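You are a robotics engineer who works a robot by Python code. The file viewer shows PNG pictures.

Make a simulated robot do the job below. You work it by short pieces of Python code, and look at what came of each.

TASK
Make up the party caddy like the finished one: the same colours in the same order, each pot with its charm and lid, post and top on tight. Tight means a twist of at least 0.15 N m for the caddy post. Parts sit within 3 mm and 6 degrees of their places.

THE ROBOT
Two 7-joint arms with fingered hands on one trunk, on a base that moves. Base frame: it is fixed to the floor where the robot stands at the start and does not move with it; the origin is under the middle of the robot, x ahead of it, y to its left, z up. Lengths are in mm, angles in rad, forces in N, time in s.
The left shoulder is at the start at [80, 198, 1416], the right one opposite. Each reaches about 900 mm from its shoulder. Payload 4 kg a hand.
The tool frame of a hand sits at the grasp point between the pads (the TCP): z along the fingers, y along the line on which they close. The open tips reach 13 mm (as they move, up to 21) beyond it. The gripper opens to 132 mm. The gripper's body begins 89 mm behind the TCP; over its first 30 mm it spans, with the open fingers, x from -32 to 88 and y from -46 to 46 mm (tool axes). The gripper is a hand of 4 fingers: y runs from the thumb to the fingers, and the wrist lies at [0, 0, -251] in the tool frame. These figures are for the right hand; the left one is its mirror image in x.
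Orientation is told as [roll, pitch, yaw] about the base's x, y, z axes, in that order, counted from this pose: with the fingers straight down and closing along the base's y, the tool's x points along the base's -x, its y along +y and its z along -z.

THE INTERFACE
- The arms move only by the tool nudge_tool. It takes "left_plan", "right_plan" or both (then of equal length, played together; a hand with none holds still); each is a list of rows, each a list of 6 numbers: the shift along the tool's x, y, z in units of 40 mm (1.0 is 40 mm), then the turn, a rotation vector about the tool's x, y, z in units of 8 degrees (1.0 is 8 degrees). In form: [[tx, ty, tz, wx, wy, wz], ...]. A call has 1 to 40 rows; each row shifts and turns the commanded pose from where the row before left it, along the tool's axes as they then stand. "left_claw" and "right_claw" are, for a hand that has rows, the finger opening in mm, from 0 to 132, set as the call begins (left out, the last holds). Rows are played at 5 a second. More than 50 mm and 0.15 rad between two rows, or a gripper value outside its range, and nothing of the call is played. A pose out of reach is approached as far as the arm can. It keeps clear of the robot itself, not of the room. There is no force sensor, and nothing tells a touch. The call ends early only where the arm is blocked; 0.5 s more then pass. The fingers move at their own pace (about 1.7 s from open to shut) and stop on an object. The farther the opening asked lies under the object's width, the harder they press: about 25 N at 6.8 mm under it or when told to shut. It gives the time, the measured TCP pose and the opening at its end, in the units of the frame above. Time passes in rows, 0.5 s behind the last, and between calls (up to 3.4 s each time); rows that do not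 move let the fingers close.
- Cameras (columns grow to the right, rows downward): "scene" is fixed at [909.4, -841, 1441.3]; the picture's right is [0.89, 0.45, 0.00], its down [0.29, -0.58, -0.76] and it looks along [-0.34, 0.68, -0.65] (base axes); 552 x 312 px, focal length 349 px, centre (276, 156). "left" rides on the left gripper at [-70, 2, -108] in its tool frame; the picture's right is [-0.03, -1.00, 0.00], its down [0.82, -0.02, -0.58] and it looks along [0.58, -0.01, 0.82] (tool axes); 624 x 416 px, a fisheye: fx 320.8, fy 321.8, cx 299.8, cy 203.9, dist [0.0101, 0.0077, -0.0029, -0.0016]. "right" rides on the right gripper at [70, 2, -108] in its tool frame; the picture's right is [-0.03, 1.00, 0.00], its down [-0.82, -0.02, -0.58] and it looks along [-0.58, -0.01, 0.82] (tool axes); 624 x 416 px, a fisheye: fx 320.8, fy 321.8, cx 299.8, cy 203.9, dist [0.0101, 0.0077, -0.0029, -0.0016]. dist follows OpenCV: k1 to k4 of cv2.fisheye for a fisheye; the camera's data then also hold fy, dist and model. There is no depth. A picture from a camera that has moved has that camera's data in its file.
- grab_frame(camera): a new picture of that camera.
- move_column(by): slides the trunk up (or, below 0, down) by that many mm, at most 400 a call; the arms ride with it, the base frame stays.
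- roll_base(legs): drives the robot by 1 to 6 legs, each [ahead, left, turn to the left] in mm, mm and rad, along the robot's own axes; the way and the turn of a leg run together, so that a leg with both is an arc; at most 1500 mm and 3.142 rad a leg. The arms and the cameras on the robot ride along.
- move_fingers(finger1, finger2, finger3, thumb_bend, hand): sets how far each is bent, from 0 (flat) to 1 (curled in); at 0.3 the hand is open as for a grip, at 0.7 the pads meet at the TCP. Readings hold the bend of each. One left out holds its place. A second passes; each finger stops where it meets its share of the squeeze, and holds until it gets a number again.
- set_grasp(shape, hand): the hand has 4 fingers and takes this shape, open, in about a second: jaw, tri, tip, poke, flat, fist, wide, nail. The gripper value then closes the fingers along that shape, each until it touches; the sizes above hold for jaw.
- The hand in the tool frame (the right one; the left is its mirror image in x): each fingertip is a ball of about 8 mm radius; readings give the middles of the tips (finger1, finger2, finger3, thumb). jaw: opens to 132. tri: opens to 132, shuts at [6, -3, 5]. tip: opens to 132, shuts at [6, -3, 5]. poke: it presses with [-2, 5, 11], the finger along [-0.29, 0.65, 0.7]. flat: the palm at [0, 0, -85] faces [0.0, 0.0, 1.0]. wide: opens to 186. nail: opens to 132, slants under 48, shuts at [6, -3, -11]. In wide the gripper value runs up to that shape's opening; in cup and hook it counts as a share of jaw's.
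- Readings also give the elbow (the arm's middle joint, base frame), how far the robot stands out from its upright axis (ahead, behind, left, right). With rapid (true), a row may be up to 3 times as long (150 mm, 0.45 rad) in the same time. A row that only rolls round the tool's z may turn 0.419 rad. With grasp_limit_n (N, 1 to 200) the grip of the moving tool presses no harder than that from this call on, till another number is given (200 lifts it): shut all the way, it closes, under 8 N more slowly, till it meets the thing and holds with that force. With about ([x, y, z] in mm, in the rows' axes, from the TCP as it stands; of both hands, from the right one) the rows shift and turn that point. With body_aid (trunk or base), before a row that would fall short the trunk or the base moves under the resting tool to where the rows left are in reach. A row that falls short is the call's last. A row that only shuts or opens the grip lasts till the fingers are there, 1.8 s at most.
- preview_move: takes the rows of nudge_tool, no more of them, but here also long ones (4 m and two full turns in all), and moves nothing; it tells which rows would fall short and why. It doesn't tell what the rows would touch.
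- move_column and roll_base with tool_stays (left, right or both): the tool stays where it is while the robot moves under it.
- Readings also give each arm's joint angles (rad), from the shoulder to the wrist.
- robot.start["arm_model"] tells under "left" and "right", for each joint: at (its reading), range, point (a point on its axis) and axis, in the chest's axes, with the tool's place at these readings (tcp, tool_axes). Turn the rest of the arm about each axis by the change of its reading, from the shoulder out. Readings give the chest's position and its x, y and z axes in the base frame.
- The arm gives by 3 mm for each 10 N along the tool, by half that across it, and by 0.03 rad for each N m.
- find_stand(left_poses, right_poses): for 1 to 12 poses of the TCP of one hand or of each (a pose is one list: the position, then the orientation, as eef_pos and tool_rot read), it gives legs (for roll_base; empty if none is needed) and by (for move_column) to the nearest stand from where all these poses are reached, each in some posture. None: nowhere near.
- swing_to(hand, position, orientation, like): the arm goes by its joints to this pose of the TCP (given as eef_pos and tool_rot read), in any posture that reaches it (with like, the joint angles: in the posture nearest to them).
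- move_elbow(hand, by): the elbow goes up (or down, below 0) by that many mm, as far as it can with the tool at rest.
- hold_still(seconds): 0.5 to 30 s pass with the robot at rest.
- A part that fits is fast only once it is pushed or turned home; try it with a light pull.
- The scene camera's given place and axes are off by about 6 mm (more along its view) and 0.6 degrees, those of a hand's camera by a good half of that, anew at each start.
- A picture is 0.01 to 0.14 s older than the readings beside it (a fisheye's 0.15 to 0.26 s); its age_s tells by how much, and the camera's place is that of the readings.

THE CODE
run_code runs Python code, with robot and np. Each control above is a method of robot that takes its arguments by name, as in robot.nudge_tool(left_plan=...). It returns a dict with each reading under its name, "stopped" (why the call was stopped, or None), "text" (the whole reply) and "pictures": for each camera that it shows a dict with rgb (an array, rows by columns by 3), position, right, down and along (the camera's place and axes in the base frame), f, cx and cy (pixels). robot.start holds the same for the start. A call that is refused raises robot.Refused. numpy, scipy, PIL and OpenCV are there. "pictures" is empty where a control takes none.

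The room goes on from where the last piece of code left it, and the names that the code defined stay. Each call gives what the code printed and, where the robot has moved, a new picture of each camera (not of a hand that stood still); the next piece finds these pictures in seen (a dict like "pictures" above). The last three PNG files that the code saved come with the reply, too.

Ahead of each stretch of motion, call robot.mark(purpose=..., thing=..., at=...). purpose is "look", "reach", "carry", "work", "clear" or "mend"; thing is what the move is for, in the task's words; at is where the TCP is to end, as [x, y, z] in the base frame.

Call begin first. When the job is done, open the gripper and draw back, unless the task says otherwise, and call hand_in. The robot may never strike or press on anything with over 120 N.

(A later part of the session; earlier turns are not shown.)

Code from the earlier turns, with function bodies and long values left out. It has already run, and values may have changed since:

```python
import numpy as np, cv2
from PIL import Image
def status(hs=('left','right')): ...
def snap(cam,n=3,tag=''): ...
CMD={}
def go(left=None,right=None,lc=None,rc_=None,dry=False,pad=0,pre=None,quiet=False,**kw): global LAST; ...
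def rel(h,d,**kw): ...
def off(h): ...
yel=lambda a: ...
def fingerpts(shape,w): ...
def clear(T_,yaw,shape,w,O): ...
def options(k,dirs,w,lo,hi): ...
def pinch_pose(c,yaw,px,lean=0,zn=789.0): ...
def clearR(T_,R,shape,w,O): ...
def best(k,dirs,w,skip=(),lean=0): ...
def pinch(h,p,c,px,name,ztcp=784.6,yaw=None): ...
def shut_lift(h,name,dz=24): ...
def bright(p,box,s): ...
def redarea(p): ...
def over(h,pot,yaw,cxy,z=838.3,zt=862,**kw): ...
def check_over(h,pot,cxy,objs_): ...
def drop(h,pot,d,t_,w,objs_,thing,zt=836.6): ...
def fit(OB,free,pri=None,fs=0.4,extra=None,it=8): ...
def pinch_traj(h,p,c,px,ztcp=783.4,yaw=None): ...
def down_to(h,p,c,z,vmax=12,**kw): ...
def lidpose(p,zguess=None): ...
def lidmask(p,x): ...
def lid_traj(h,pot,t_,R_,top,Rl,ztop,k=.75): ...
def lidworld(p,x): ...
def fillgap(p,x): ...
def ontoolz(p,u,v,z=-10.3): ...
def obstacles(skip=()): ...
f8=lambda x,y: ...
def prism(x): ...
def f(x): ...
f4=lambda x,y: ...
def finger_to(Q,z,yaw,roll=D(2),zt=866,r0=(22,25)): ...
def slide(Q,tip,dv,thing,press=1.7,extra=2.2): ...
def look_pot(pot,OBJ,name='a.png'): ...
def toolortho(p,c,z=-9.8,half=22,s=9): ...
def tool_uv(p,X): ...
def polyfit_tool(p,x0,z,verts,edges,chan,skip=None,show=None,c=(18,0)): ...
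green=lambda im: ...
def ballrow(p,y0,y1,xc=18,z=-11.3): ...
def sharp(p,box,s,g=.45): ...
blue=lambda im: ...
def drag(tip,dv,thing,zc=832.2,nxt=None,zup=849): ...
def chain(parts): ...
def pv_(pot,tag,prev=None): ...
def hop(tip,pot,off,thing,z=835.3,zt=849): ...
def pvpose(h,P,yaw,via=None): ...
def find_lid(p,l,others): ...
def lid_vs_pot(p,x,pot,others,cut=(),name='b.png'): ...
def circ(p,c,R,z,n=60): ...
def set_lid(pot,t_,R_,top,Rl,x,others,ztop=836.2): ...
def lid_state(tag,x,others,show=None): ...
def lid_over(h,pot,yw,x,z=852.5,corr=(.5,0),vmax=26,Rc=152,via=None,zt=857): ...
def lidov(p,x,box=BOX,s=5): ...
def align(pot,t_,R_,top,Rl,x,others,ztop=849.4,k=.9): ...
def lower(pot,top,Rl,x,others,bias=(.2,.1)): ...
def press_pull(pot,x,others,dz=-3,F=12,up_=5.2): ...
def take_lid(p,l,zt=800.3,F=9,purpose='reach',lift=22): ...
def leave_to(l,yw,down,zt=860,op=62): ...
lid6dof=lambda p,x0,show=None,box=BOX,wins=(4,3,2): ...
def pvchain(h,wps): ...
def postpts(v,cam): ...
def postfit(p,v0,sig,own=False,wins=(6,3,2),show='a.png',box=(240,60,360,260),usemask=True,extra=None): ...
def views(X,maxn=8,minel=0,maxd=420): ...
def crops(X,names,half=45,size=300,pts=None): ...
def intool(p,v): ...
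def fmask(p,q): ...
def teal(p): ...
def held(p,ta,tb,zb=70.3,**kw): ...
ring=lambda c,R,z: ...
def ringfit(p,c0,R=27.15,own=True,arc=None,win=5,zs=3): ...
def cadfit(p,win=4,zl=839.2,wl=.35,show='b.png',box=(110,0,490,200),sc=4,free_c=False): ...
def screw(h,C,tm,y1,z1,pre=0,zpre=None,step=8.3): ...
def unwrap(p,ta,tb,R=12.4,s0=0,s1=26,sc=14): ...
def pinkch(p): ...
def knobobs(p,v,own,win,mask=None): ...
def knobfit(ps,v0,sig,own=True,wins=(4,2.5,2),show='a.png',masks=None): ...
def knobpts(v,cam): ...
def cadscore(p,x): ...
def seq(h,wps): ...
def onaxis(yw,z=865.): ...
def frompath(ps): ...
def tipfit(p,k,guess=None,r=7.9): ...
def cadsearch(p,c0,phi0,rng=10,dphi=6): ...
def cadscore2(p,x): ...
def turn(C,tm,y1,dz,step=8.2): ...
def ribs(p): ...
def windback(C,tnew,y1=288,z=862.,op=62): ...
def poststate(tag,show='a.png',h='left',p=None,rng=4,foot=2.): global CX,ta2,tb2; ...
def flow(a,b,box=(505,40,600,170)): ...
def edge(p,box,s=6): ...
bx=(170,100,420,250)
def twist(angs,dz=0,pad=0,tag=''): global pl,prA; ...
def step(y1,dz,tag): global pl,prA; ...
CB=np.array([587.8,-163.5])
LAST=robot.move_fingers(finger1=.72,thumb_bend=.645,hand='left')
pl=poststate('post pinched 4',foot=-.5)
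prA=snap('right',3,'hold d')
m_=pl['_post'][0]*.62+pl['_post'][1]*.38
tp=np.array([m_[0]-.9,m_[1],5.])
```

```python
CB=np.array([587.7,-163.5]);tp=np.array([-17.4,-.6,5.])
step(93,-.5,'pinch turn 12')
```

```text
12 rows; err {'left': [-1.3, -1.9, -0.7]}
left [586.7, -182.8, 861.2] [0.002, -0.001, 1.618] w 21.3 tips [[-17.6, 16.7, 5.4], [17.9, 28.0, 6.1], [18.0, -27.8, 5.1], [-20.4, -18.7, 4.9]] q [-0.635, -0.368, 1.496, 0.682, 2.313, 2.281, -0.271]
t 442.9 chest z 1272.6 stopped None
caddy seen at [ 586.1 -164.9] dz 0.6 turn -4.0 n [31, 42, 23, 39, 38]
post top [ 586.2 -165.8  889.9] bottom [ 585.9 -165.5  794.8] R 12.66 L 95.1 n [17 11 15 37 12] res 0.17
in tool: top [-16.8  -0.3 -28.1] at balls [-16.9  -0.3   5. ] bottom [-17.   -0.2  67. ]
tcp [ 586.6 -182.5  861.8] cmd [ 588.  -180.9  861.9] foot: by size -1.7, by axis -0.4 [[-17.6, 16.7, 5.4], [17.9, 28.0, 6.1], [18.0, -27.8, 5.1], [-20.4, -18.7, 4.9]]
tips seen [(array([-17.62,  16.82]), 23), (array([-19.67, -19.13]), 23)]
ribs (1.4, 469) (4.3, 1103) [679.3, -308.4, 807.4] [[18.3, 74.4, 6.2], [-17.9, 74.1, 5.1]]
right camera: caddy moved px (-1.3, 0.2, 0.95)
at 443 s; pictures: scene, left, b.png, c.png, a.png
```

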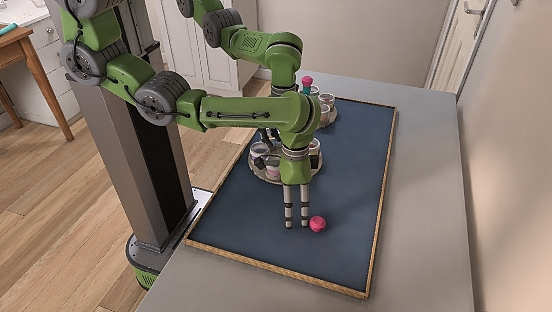

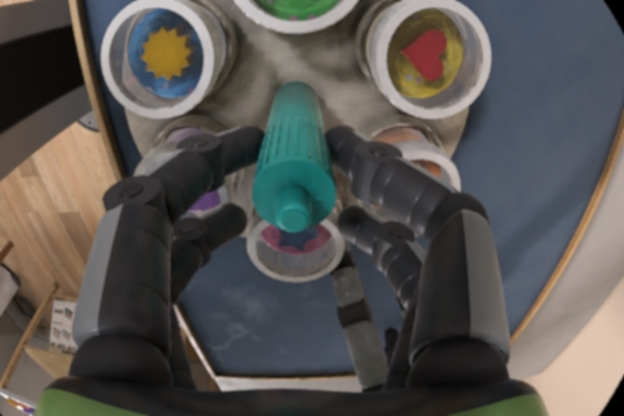

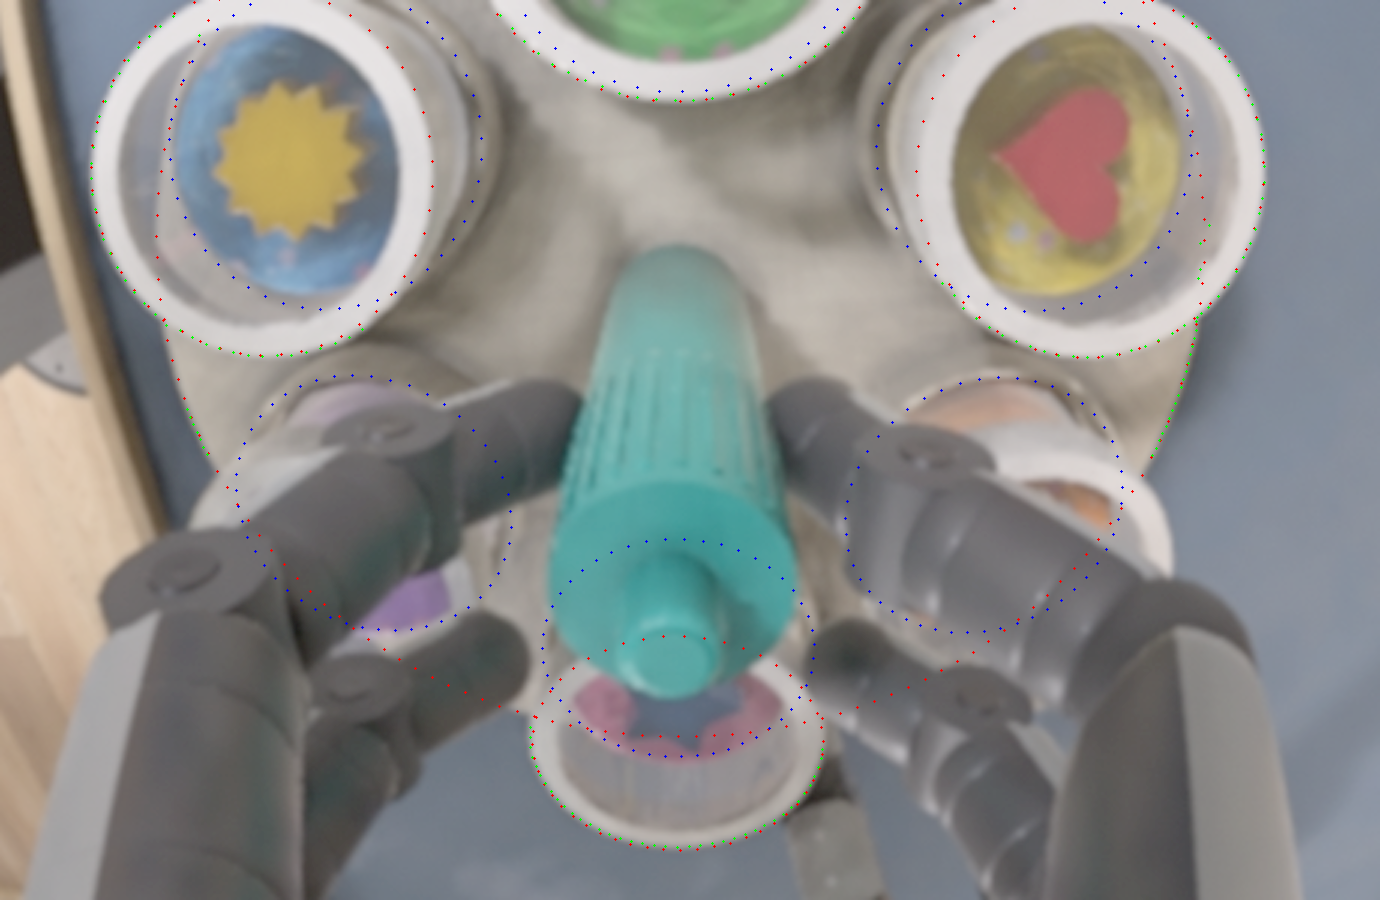

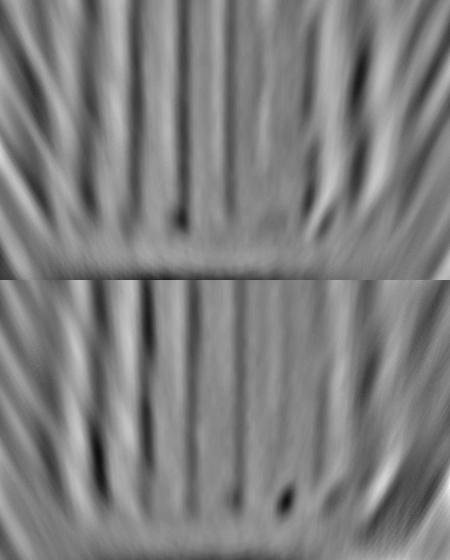

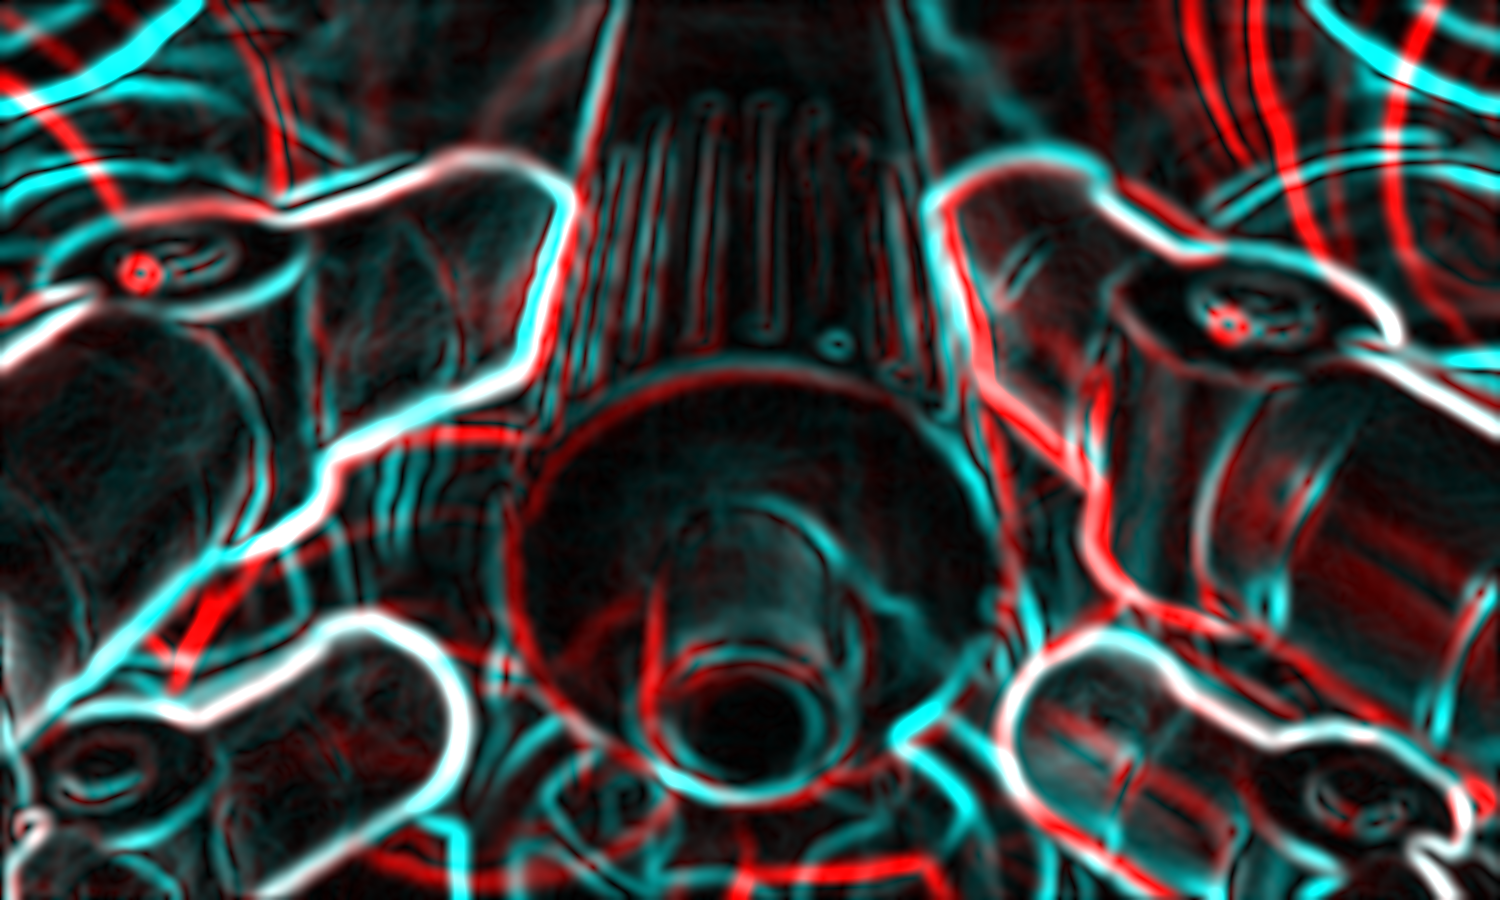

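```python
CB=np.array([587.2,-164.0]);tp=np.array([-17.6,-.4,5.])
twist([5,5],tag='twist 2')
```

```text
2 rows; err {'left': [0.0, -1.0, 0.1]}
left [584.7, -182.4, 862.0] [0.003, -0.001, 1.443] w 21.2 tips [[-17.5, 18.4, 5.6], [17.9, 28.0, 6.1], [18.0, -27.8, 5.1], [-19.5, -17.7, 4.7]] q [-0.641, -0.37, 1.48, 0.724, 2.283, 2.327, -0.468]
t 443.8 chest z 1268.1 stopped None
caddy seen at [ 587.5 -163.9] dz 1.1 turn -4.4 n [47, 35, 18, 34, 12, 41]
post top [ 587.6 -164.8  890.8] bottom [ 587.3 -164.5  795.7] R 12.66 L 95.1 n [16  8 16 39 13] res 0.19
in tool: top [-18.3  -0.2 -28. ] at balls [-18.4  -0.2   5. ] bottom [-18.5  -0.3  67.1]
tcp [ 585.  -182.9  862.8] cmd [ 584.7 -181.4  861.9] foot: by size -1.4, by axis -0.1 [[-17.5, 18.4, 5.6], [17.9, 28.0, 6.1], [18.0, -27.8, 5.1], [-19.5, -17.7, 4.7]]
tips seen [(array([-18.68,  18.49]), 25), (array([-19.5 , -18.84]), 27)]
ribs (4.3, 1103) (-5.5, 1302)
right camera: caddy moved px (1.0, 0.5, 0.73)
at 444 s; pictures: scene, left, b.png, c.png, a.png
```

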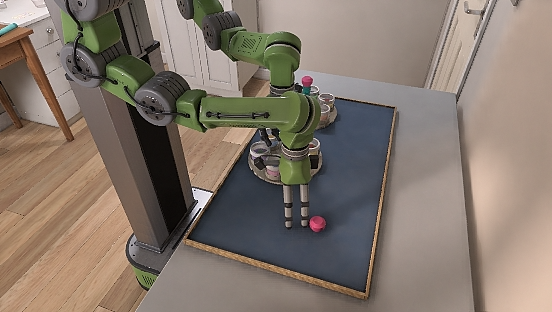

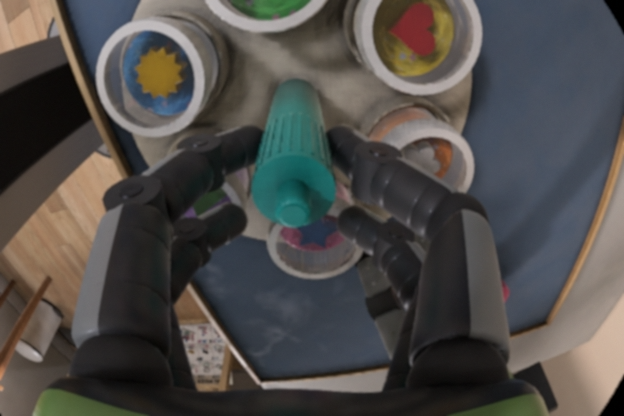

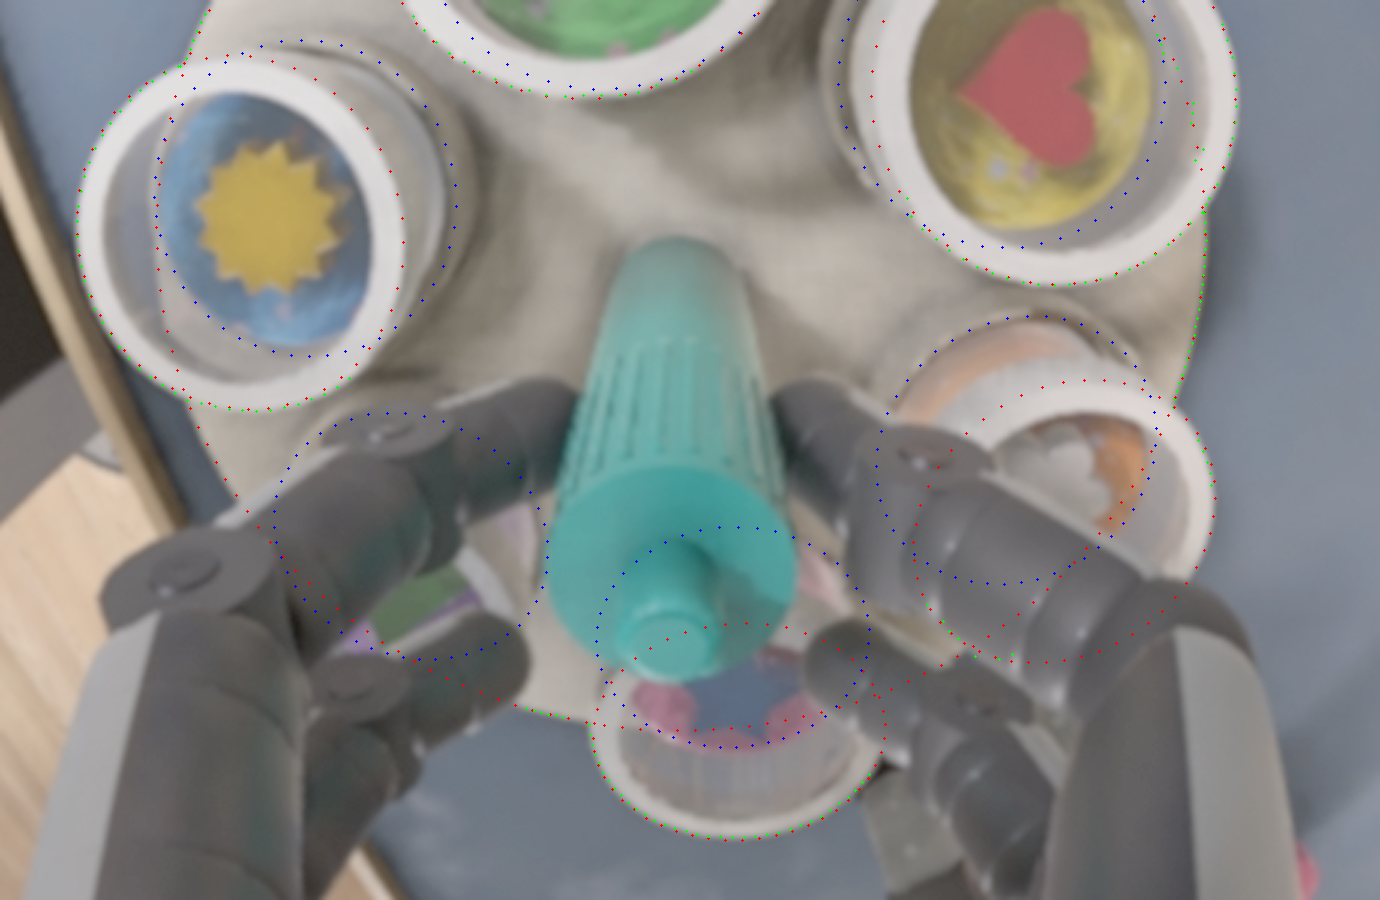

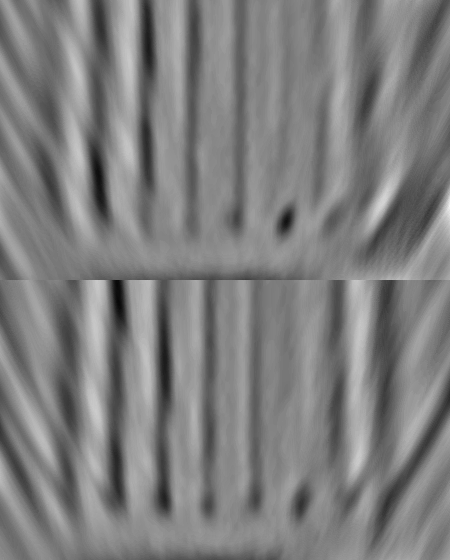

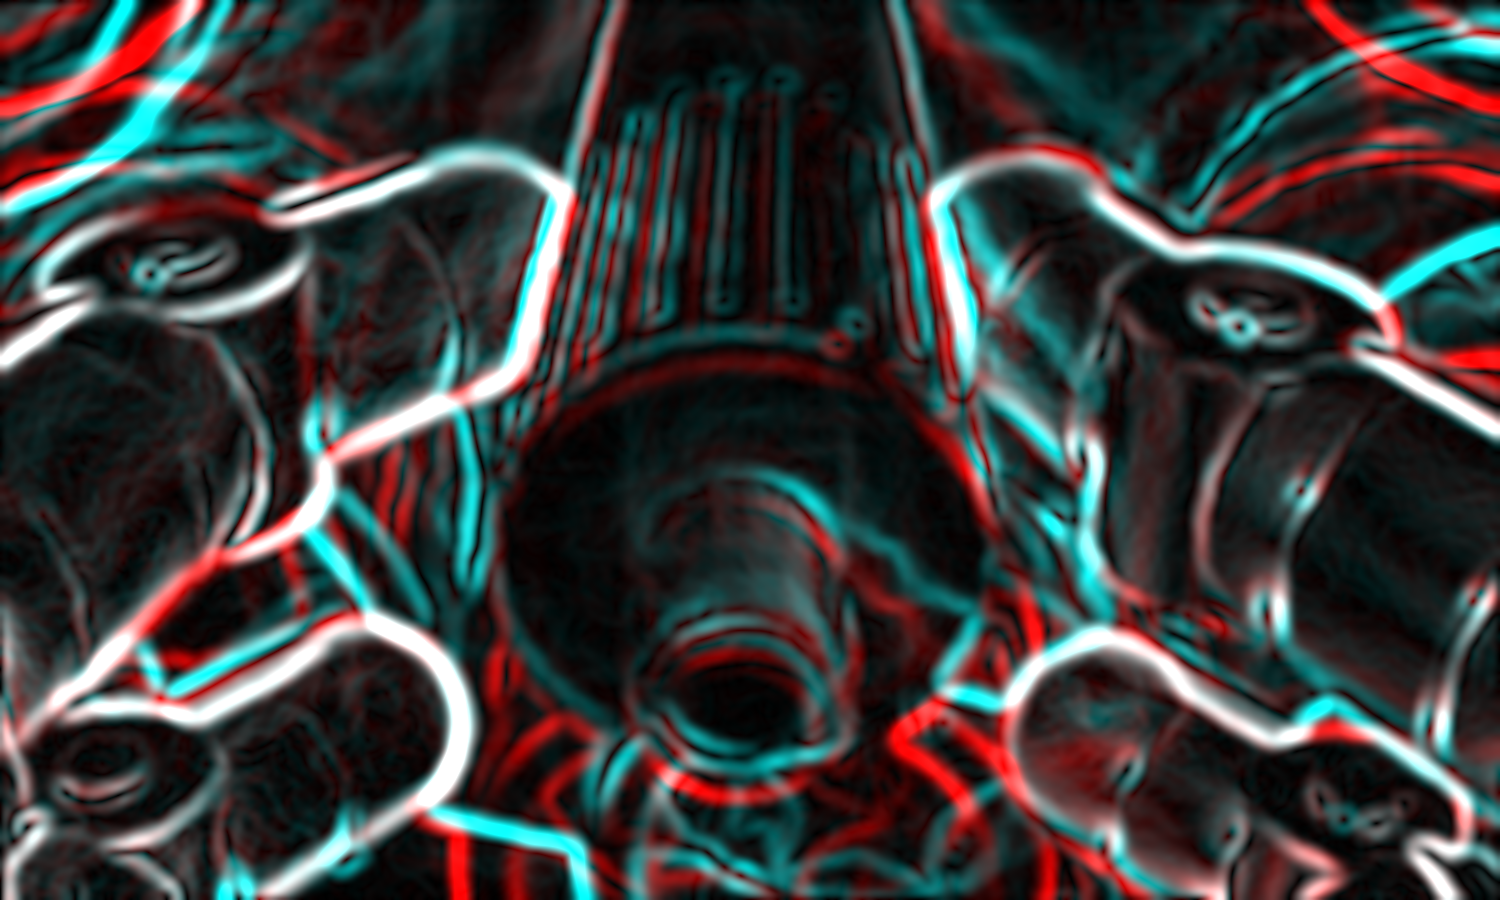

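```python
z0=(LAST['left_eef_pos'][2],pl['t'][2],CMD['left'][0][2],pl['_post'][0][2],LAST['chest position'][2])
robot.mark(purpose='work',thing='post',at=[float(v_) for v_ in CMD['left'][0]-[0,0,4]])
go(left=rel('left',[0,0,-8],vmax=3,acc=3))
old=pl;pl=poststate('axial test',foot=-1.4)
print('before',z0,'after',(LAST['left_eef_pos'][2],pl['t'][2],CMD['left'][0][2],pl['_post'][0][2],LAST['chest position'][2]))
a,b=[edge(k,bx) for k in(old,pl)];Image.fromarray(np.dstack([a,b,b])).save('a.png')
```

```text
3 rows; err {'left': [-0.1, -2.0, 3.8]}
left [584.6, -183.4, 857.7] [0.0, -0.005, 1.445] w 20.5 tips [[-17.5, 18.4, 5.6], [17.9, 28.0, 6.1], [18.0, -27.8, 5.1], [-19.6, -18.1, 4.7]] q [-0.642, -0.365, 1.466, 0.728, 2.288, 2.314, -0.457]
t 444.8 chest z 1267.4 stopped None
caddy seen at [ 587.  -163.9] dz -0.8 turn -3.4 n [44, 34, 18, 33, 13, 41]
post top [ 586.9 -164.9  888.8] bottom [ 586.8 -164.5  793.7] R 12.66 L 95.1 n [16  8 16 36 10] res 0.19
in tool: top [-18.3  -0.1 -30.5] at balls [-18.3  -0.    5. ] bottom [-18.3   0.1  64.6]
tcp [ 584.5 -182.9  858.3] cmd [ 584.7 -181.4  853.9] foot: by size -1.5, by axis 0.1 [[-17.5, 18.4, 5.6], [17.9, 28.0, 6.1], [18.0, -27.8, 5.1], [-19.6, -18.1, 4.7]]
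tips seen [(array([-18.65,  18.8 ]), 26), (array([-19.2, -18.5]), 24)]
before (862.0, np.float64(862.7527185016493), np.float64(861.9), np.float64(-27.98823760357054), 1268.1) after (857.7, np.float64(858.257609140669), np.float64(853.9), np.float64(-30.49969823693663), 1267.4)
at 445 s; pictures: scene, left, b.png, a.png
```

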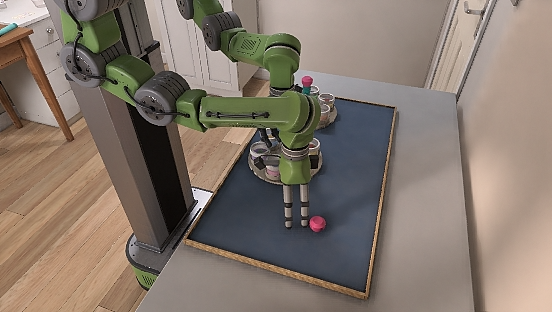

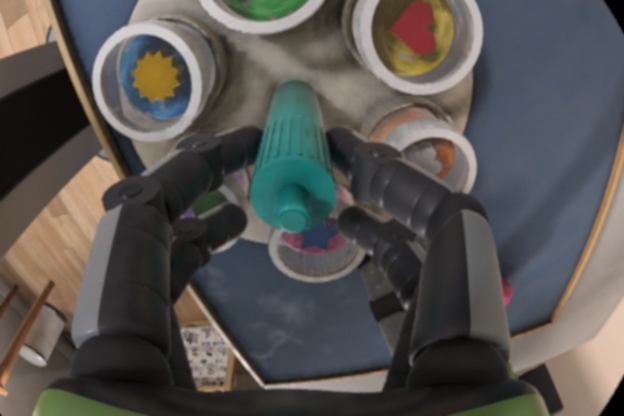

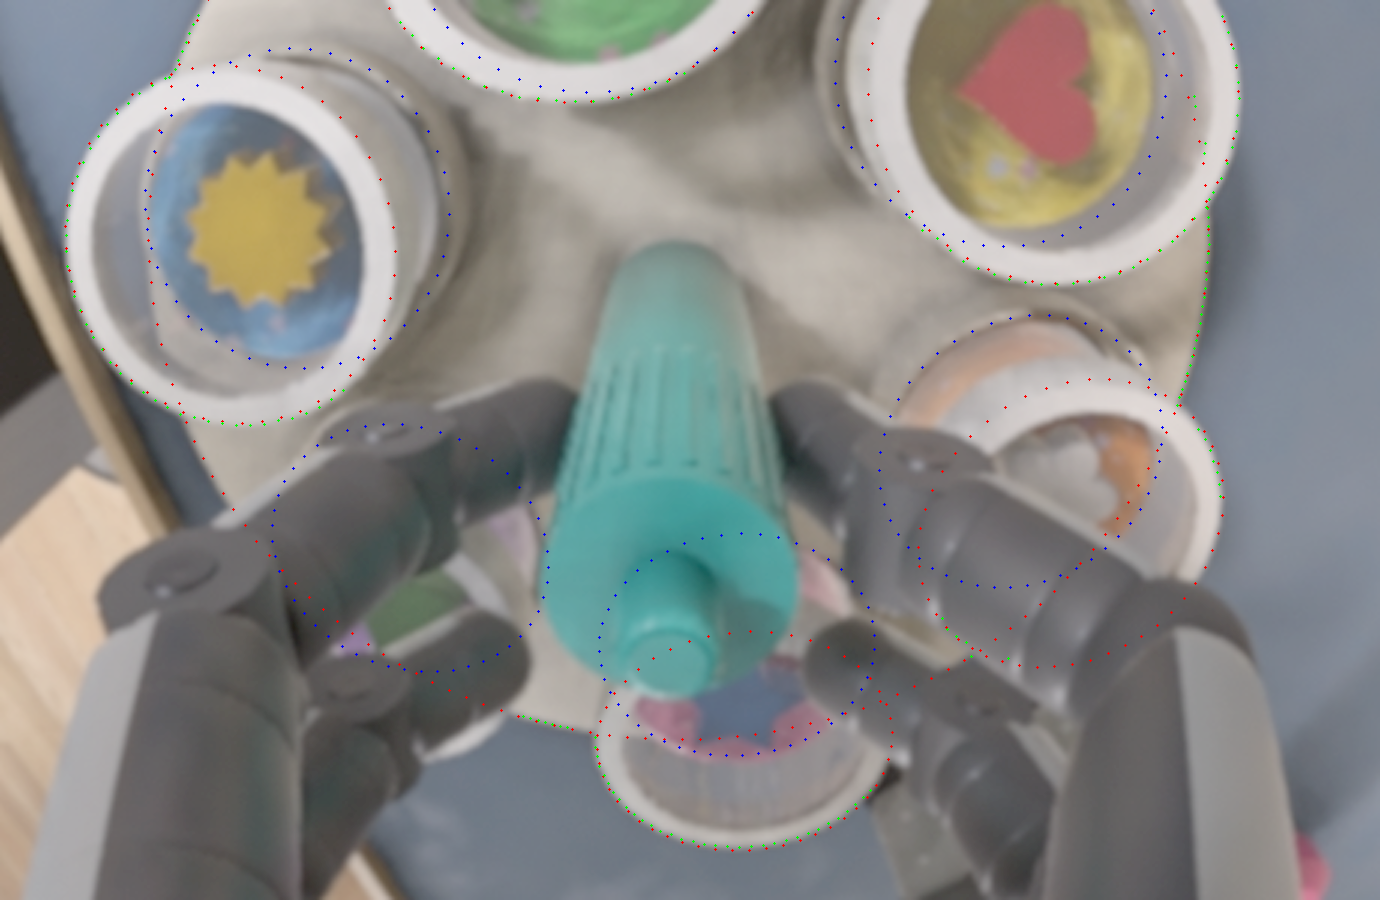

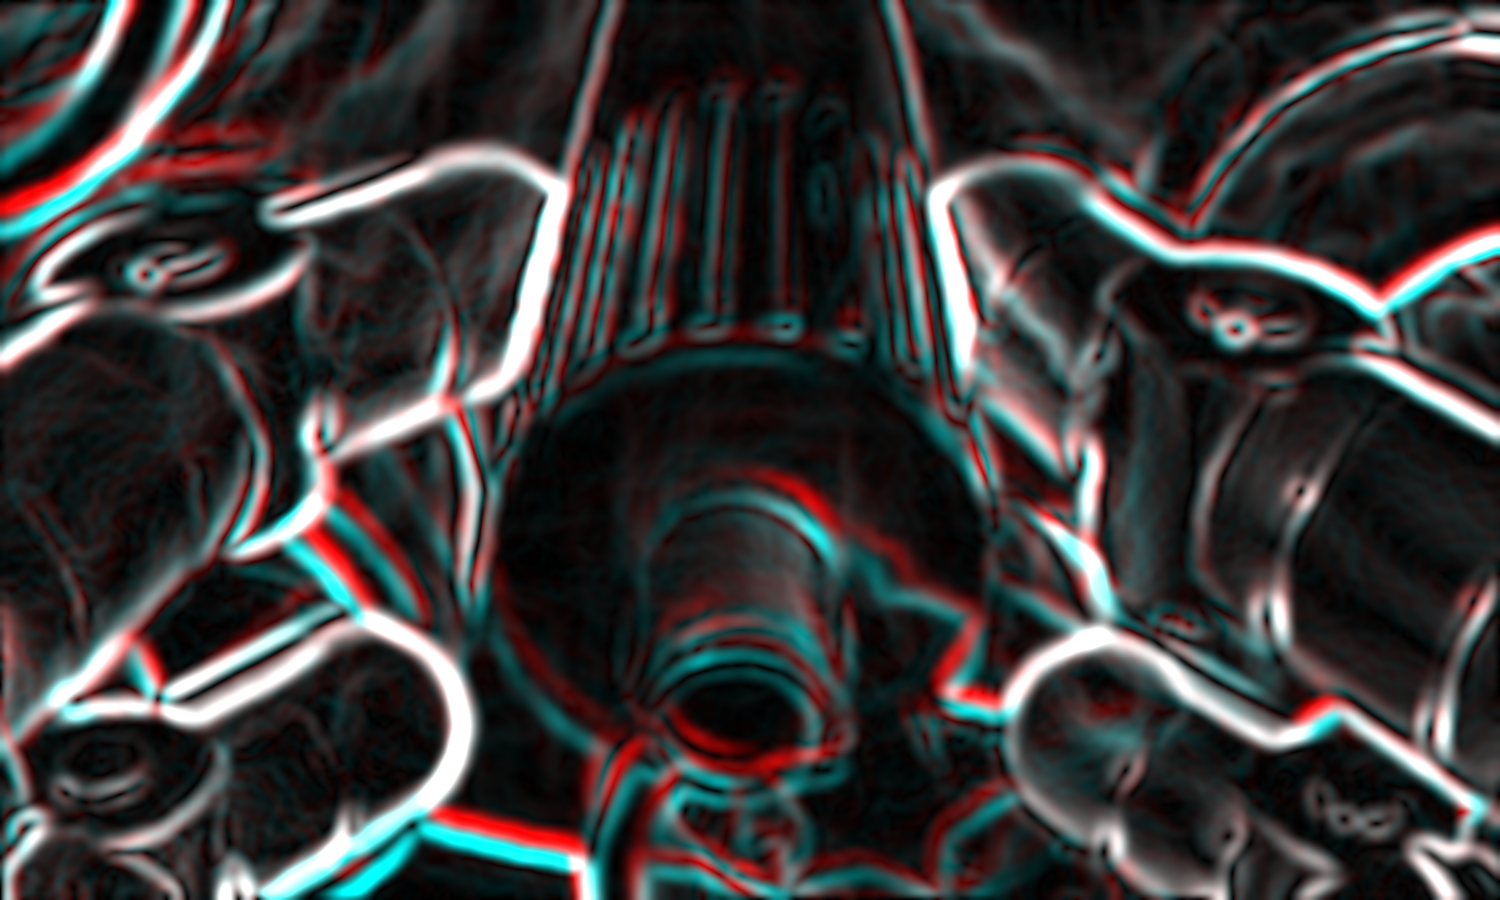

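```python
robot.mark(purpose='work',thing='post',at=[float(v_) for v_ in CMD['left'][0]+[0,0,4]])
go(left=rel('left',[0,0,4],vmax=4,acc=4),quiet=True)
LAST=robot.move_fingers(thumb_bend=.685,hand='left');status();print(LAST['left_bend'])
old=pl;pl=poststate('harder pinch',foot=-1.4,rng=8);print(ribs(old),ribs(pl))
b=snap('right',3,'hold e');print('right camera: caddy moved px',flow(prA,b));prA=b
a,b=[edge(k,bx) for k in(old,pl)];Image.fromarray(np.dstack([a,b,b])).save('a.png')
```

```text
left [586.0, -183.0, 859.1] [-0.002, -0.003, 1.443] w 20.5 tips [[-17.8, 18.0, 6.1], [17.9, 28.0, 6.1], [18.0, -27.8, 5.1], [-19.0, -17.1, 8.1]] q [-0.642, -0.367, 1.471, 0.73, 2.285, 2.316, -0.461]
right [679.0, -308.3, 807.2] [0.013, 0.001, 0.554] w 131.8 tips [[18.1, 73.5, 5.4], [-17.9, 74.1, 5.1], [-17.5, -74.1, 5.1], [17.4, -75.1, 5.3]] q [-0.028, -0.335, 1.26, 0.834, 2.374, 2.204, 0.393]
t 446.4 chest z 1267.5 stopped None
[0.63, 0.58, 0.58, 0.67]
caddy seen at [ 586.9 -163.8] dz -0.3 turn -3.3 n [46, 34, 18, 34, 8, 42]
post top [ 586.8 -164.9  889.1] bottom [ 586.6 -164.4  794. ] R 12.66 L 95.1 n [16  7 15 38 12] res 0.17
in tool: top [-18.2   1.1 -29.6] at balls [-18.3   1.3   5. ] bottom [-18.4   1.5  65.5]
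tcp [ 585.7 -183.   859.4] cmd [ 584.7 -181.4  857.9] foot: by size -1.7, by axis -0.1 [[-17.8, 18.0, 6.1], [17.9, 28.0, 6.1], [18.0, -27.8, 5.1], [-19.0, -17.1, 8.1]]
tips seen [(array([-17.66,  18.2 ]), 25), (array([-18.11, -17.09]), 26)]
(-7.5, 1660) (-7.2, 1113)
right camera: caddy moved px (-0.5, 0.7, 0.91)
at 446 s; pictures: scene, b.png, a.png
```

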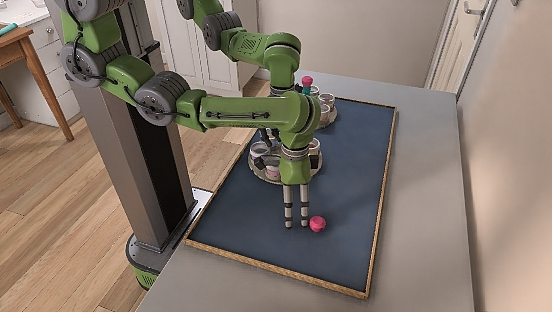

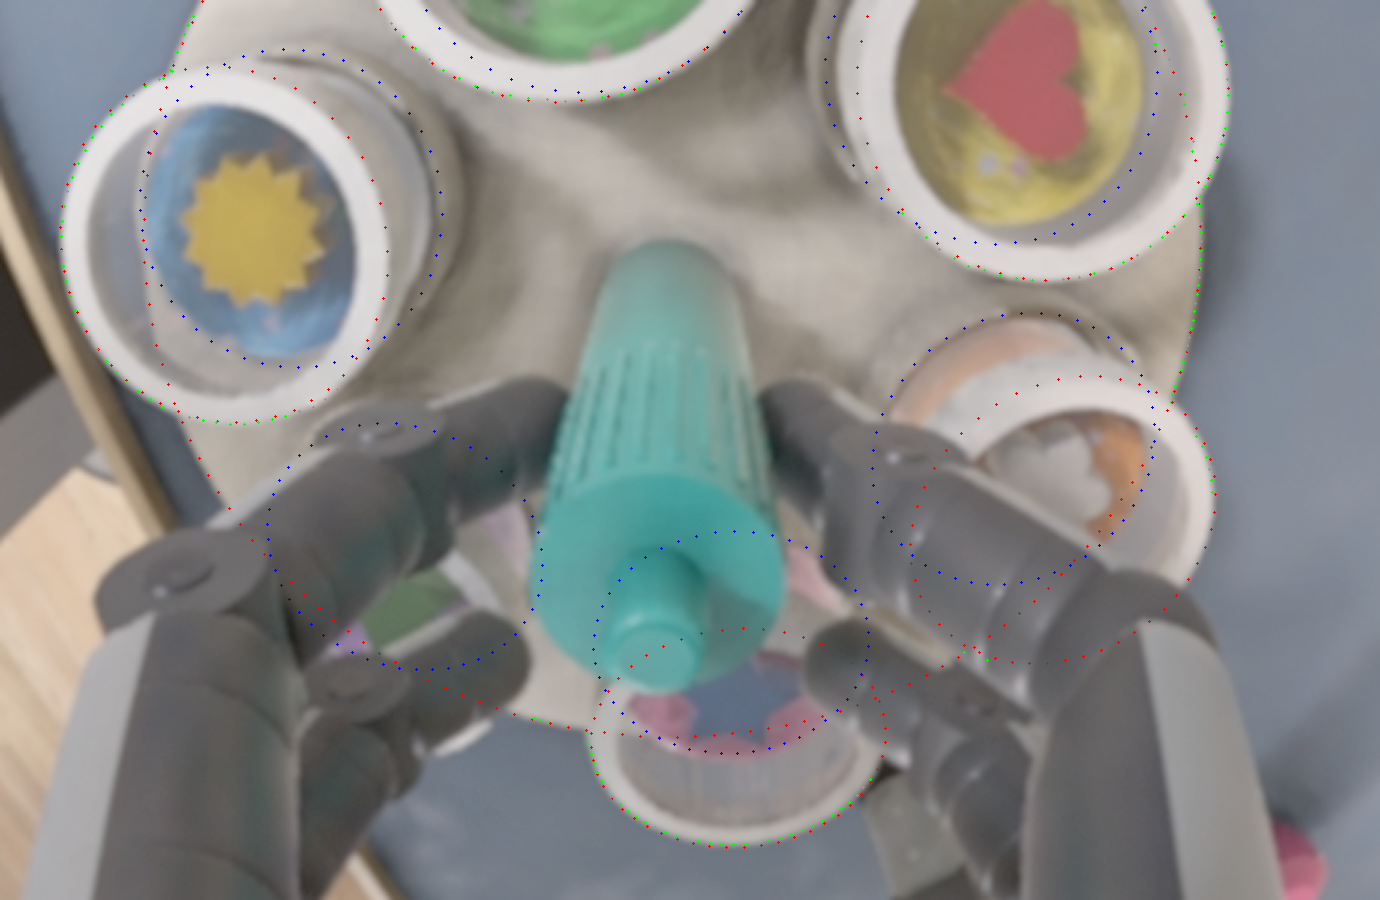

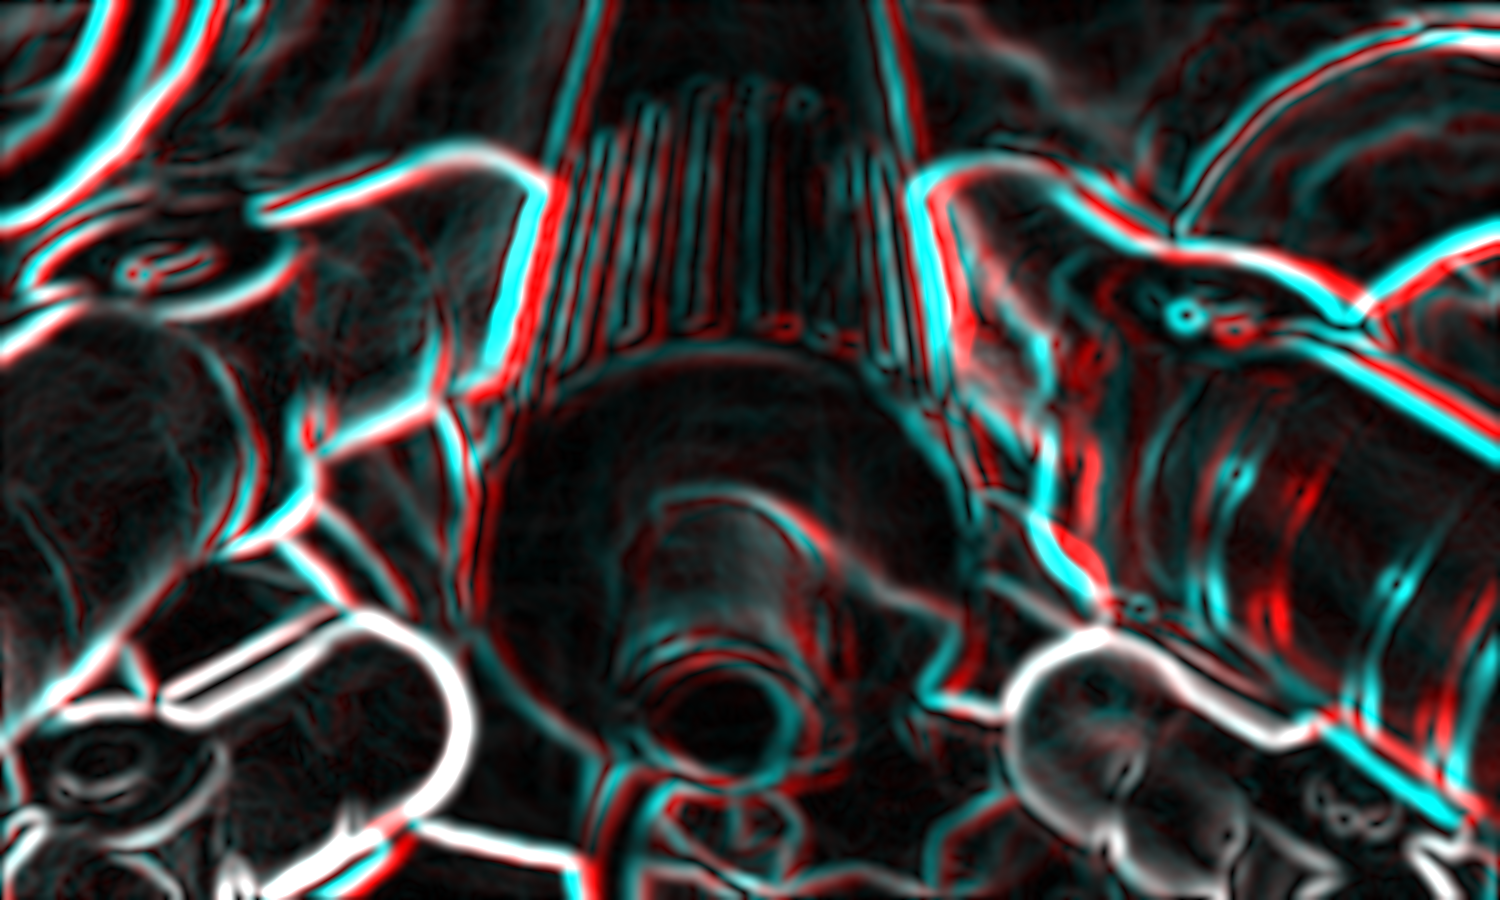

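```python
CB=np.array([586.6,-163.6]);tp=np.array([-18.4,1.2,5.])
twist([6,6],dz=.8,tag='twist 3')
```

```text
2 rows; err {'left': [-0.2, -2.4, 1.7]}
left [581.5, -183.8, 860.4] [0.0, -0.003, 1.236] w 20.3 tips [[-17.8, 18.0, 6.1], [17.9, 28.0, 6.1], [18.0, -27.8, 5.1], [-19.9, -16.4, 7.6]] q [-0.646, -0.391, 1.503, 0.71, 2.299, 2.297, -0.651]
t 447.2 chest z 1267.5 stopped None
caddy seen at [ 587.  -164.7] dz 1.7 turn -6.4 n [55, 29, 17, 29, 12, 28, 15]
post top [ 586.4 -165.7  891.1] bottom [ 586.5 -165.3  796. ] R 12.66 L 95.1 n [14  9 15 40  9] res 0.15
in tool: top [-19.4   1.4 -30. ] at balls [-19.5   1.4   5. ] bottom [-19.6   1.4  65.1]
tcp [ 581.3 -184.4  861.1] cmd [ 581.7 -181.4  858.7] foot: by size -1.7, by axis 0.1 [[-17.8, 18.0, 6.1], [17.9, 28.0, 6.1], [18.0, -27.8, 5.1], [-19.9, -16.4, 7.6]]
tips seen [(array([-18.66,  20.06]), 27), (array([-19.19, -18.19]), 21)]
ribs (-7.2, 1113) (-0.2, 1715)
right camera: caddy moved px (0.3, 0.7, 0.89)
at 447 s; pictures: scene, left, b.png, c.png, a.png
```

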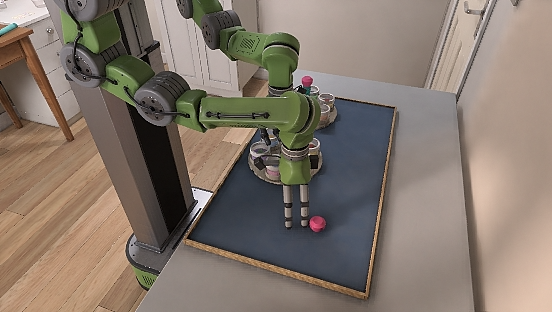

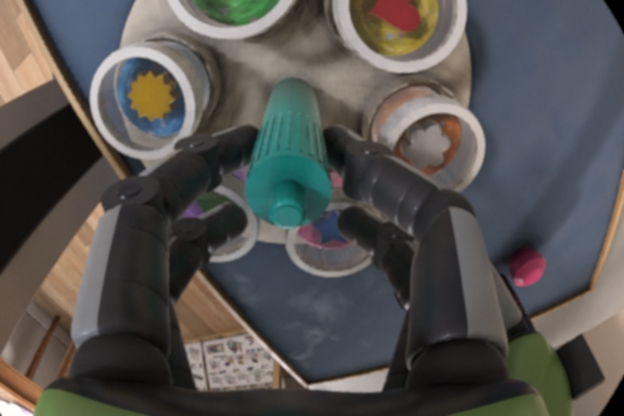

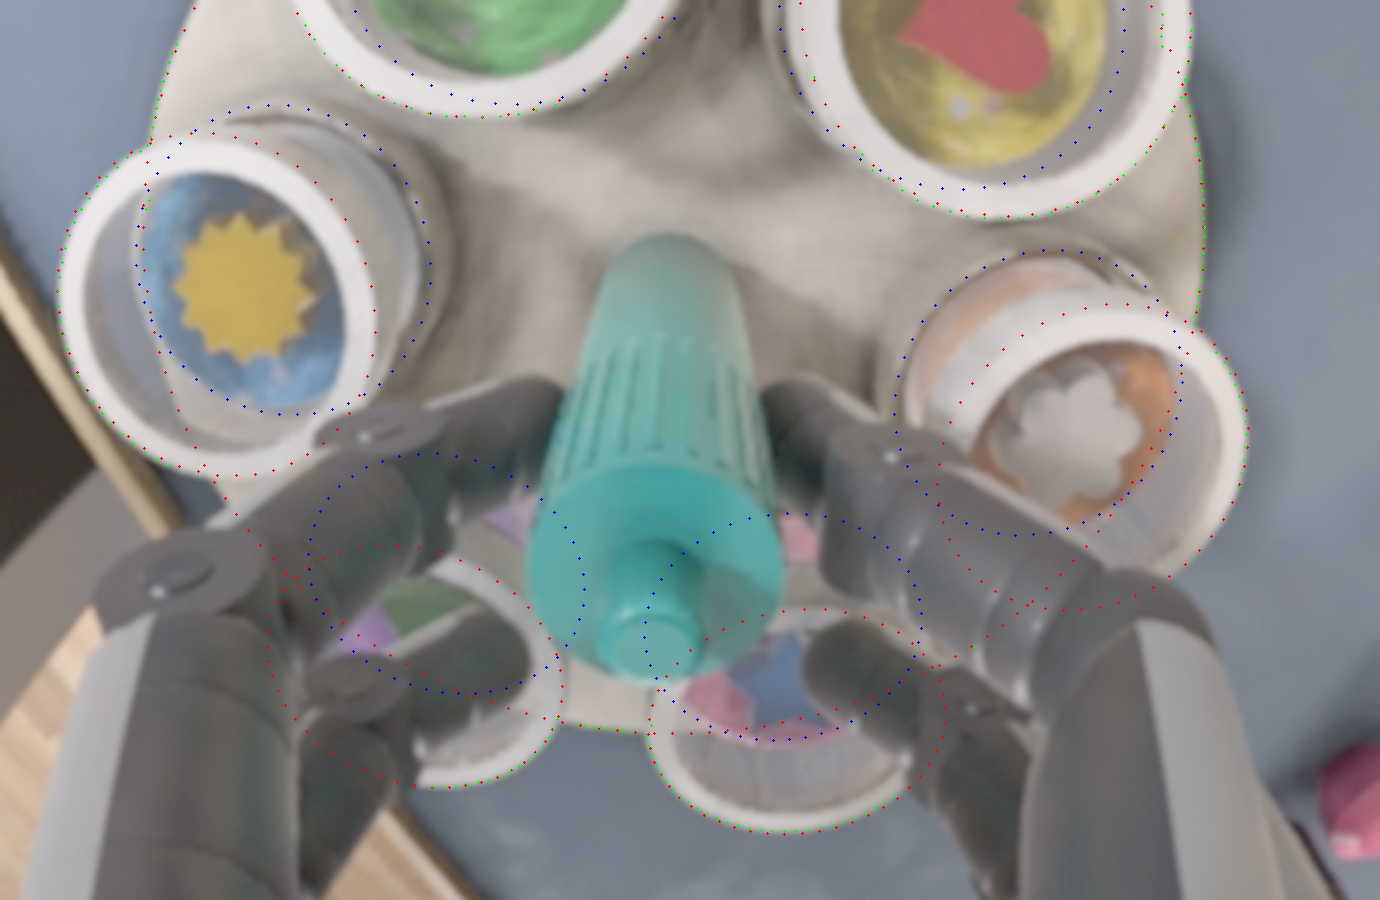

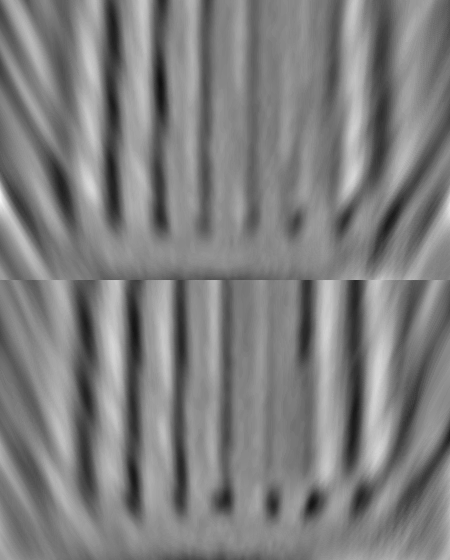

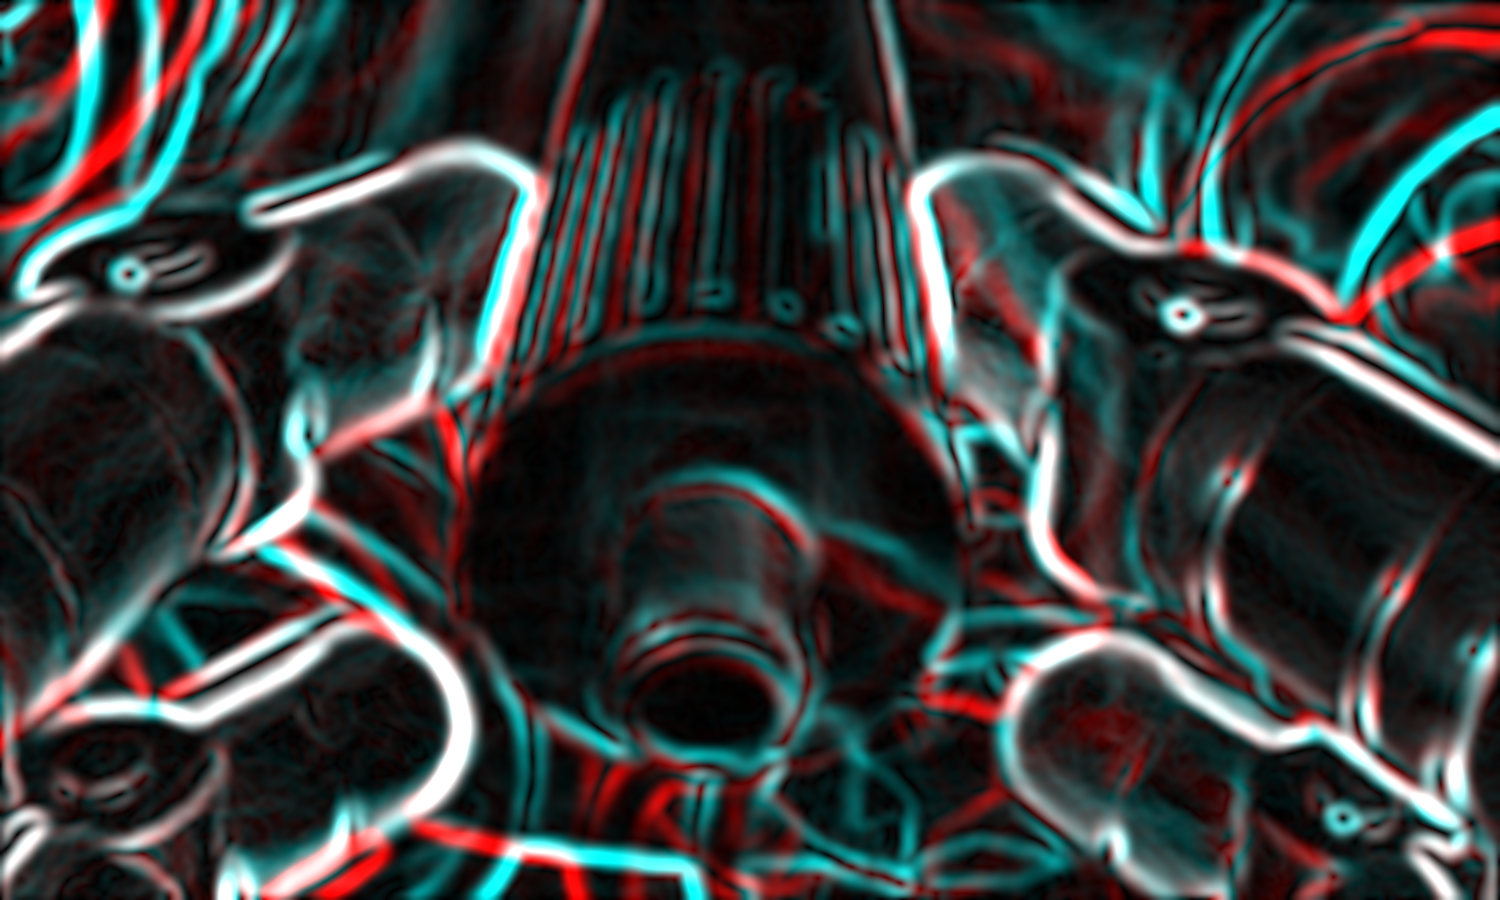

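```python
z0=(LAST['left_eef_pos'][2],round(pl['t'][2],1),round(CMD['left'][0][2],1),round(pl['_post'][0][2],1),LAST['chest position'][2])
robot.mark(purpose='work',thing='post',at=[float(v_) for v_ in CMD['left'][0]-[0,0,2]])
go(left=rel('left',[0,0,-7.5],vmax=3,acc=3))
old=pl;pl=poststate('axial test 2',foot=-1.4)
print('before',z0,'after',(LAST['left_eef_pos'][2],round(pl['t'][2],1),round(CMD['left'][0][2],1),round(pl['_post'][0][2],1),LAST['chest position'][2]));print(ribs(old),ribs(pl))
a,b=[edge(k,bx) for k in(old,pl)];Image.fromarray(np.dstack([a,b,b])).save('a.png')
```

```text
3 rows; err {'left': [-0.0, -2.5, 3.3]}
left [581.7, -183.9, 854.5] [-0.002, -0.007, 1.234] w 20.1 tips [[-17.1, 19.1, 6.0], [17.9, 28.0, 6.1], [18.0, -27.8, 5.1], [-18.0, -16.1, 7.5]] q [-0.648, -0.387, 1.485, 0.716, 2.307, 2.281, -0.642]
t 448.0 chest z 1267.1 stopped None
caddy seen at [ 587.2 -163.4] dz -2.5 turn -3.5 n [51, 28, 19, 27, 16, 26, 17]
post top [ 587.1 -164.4  887. ] bottom [ 586.8 -164.1  791.9] R 12.66 L 95.1 n [13  8 15 40 10] res 0.17
in tool: top [-20.2   1.5 -32.5] at balls [-20.    1.7   5. ] bottom [-19.8   2.   62.6]
tcp [ 581.9 -183.8  854.4] cmd [ 581.7 -181.4  851.2] foot: by size -1.6, by axis -0.1 [[-17.1, 19.1, 6.0], [17.9, 28.0, 6.1], [18.0, -27.8, 5.1], [-18.0, -16.1, 7.5]]
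tips seen [(array([-18.22,  19.41]), 14), (array([-18.53, -17.76]), 24)]
before (860.4, np.float64(861.1), np.float64(858.7), np.float64(-30.0), 1267.5) after (854.5, np.float64(854.4), np.float64(851.2), np.float64(-32.5), 1267.1)
(-0.2, 1715) (-3.6, 1413)
at 448 s; pictures: scene, left, b.png, a.png
```

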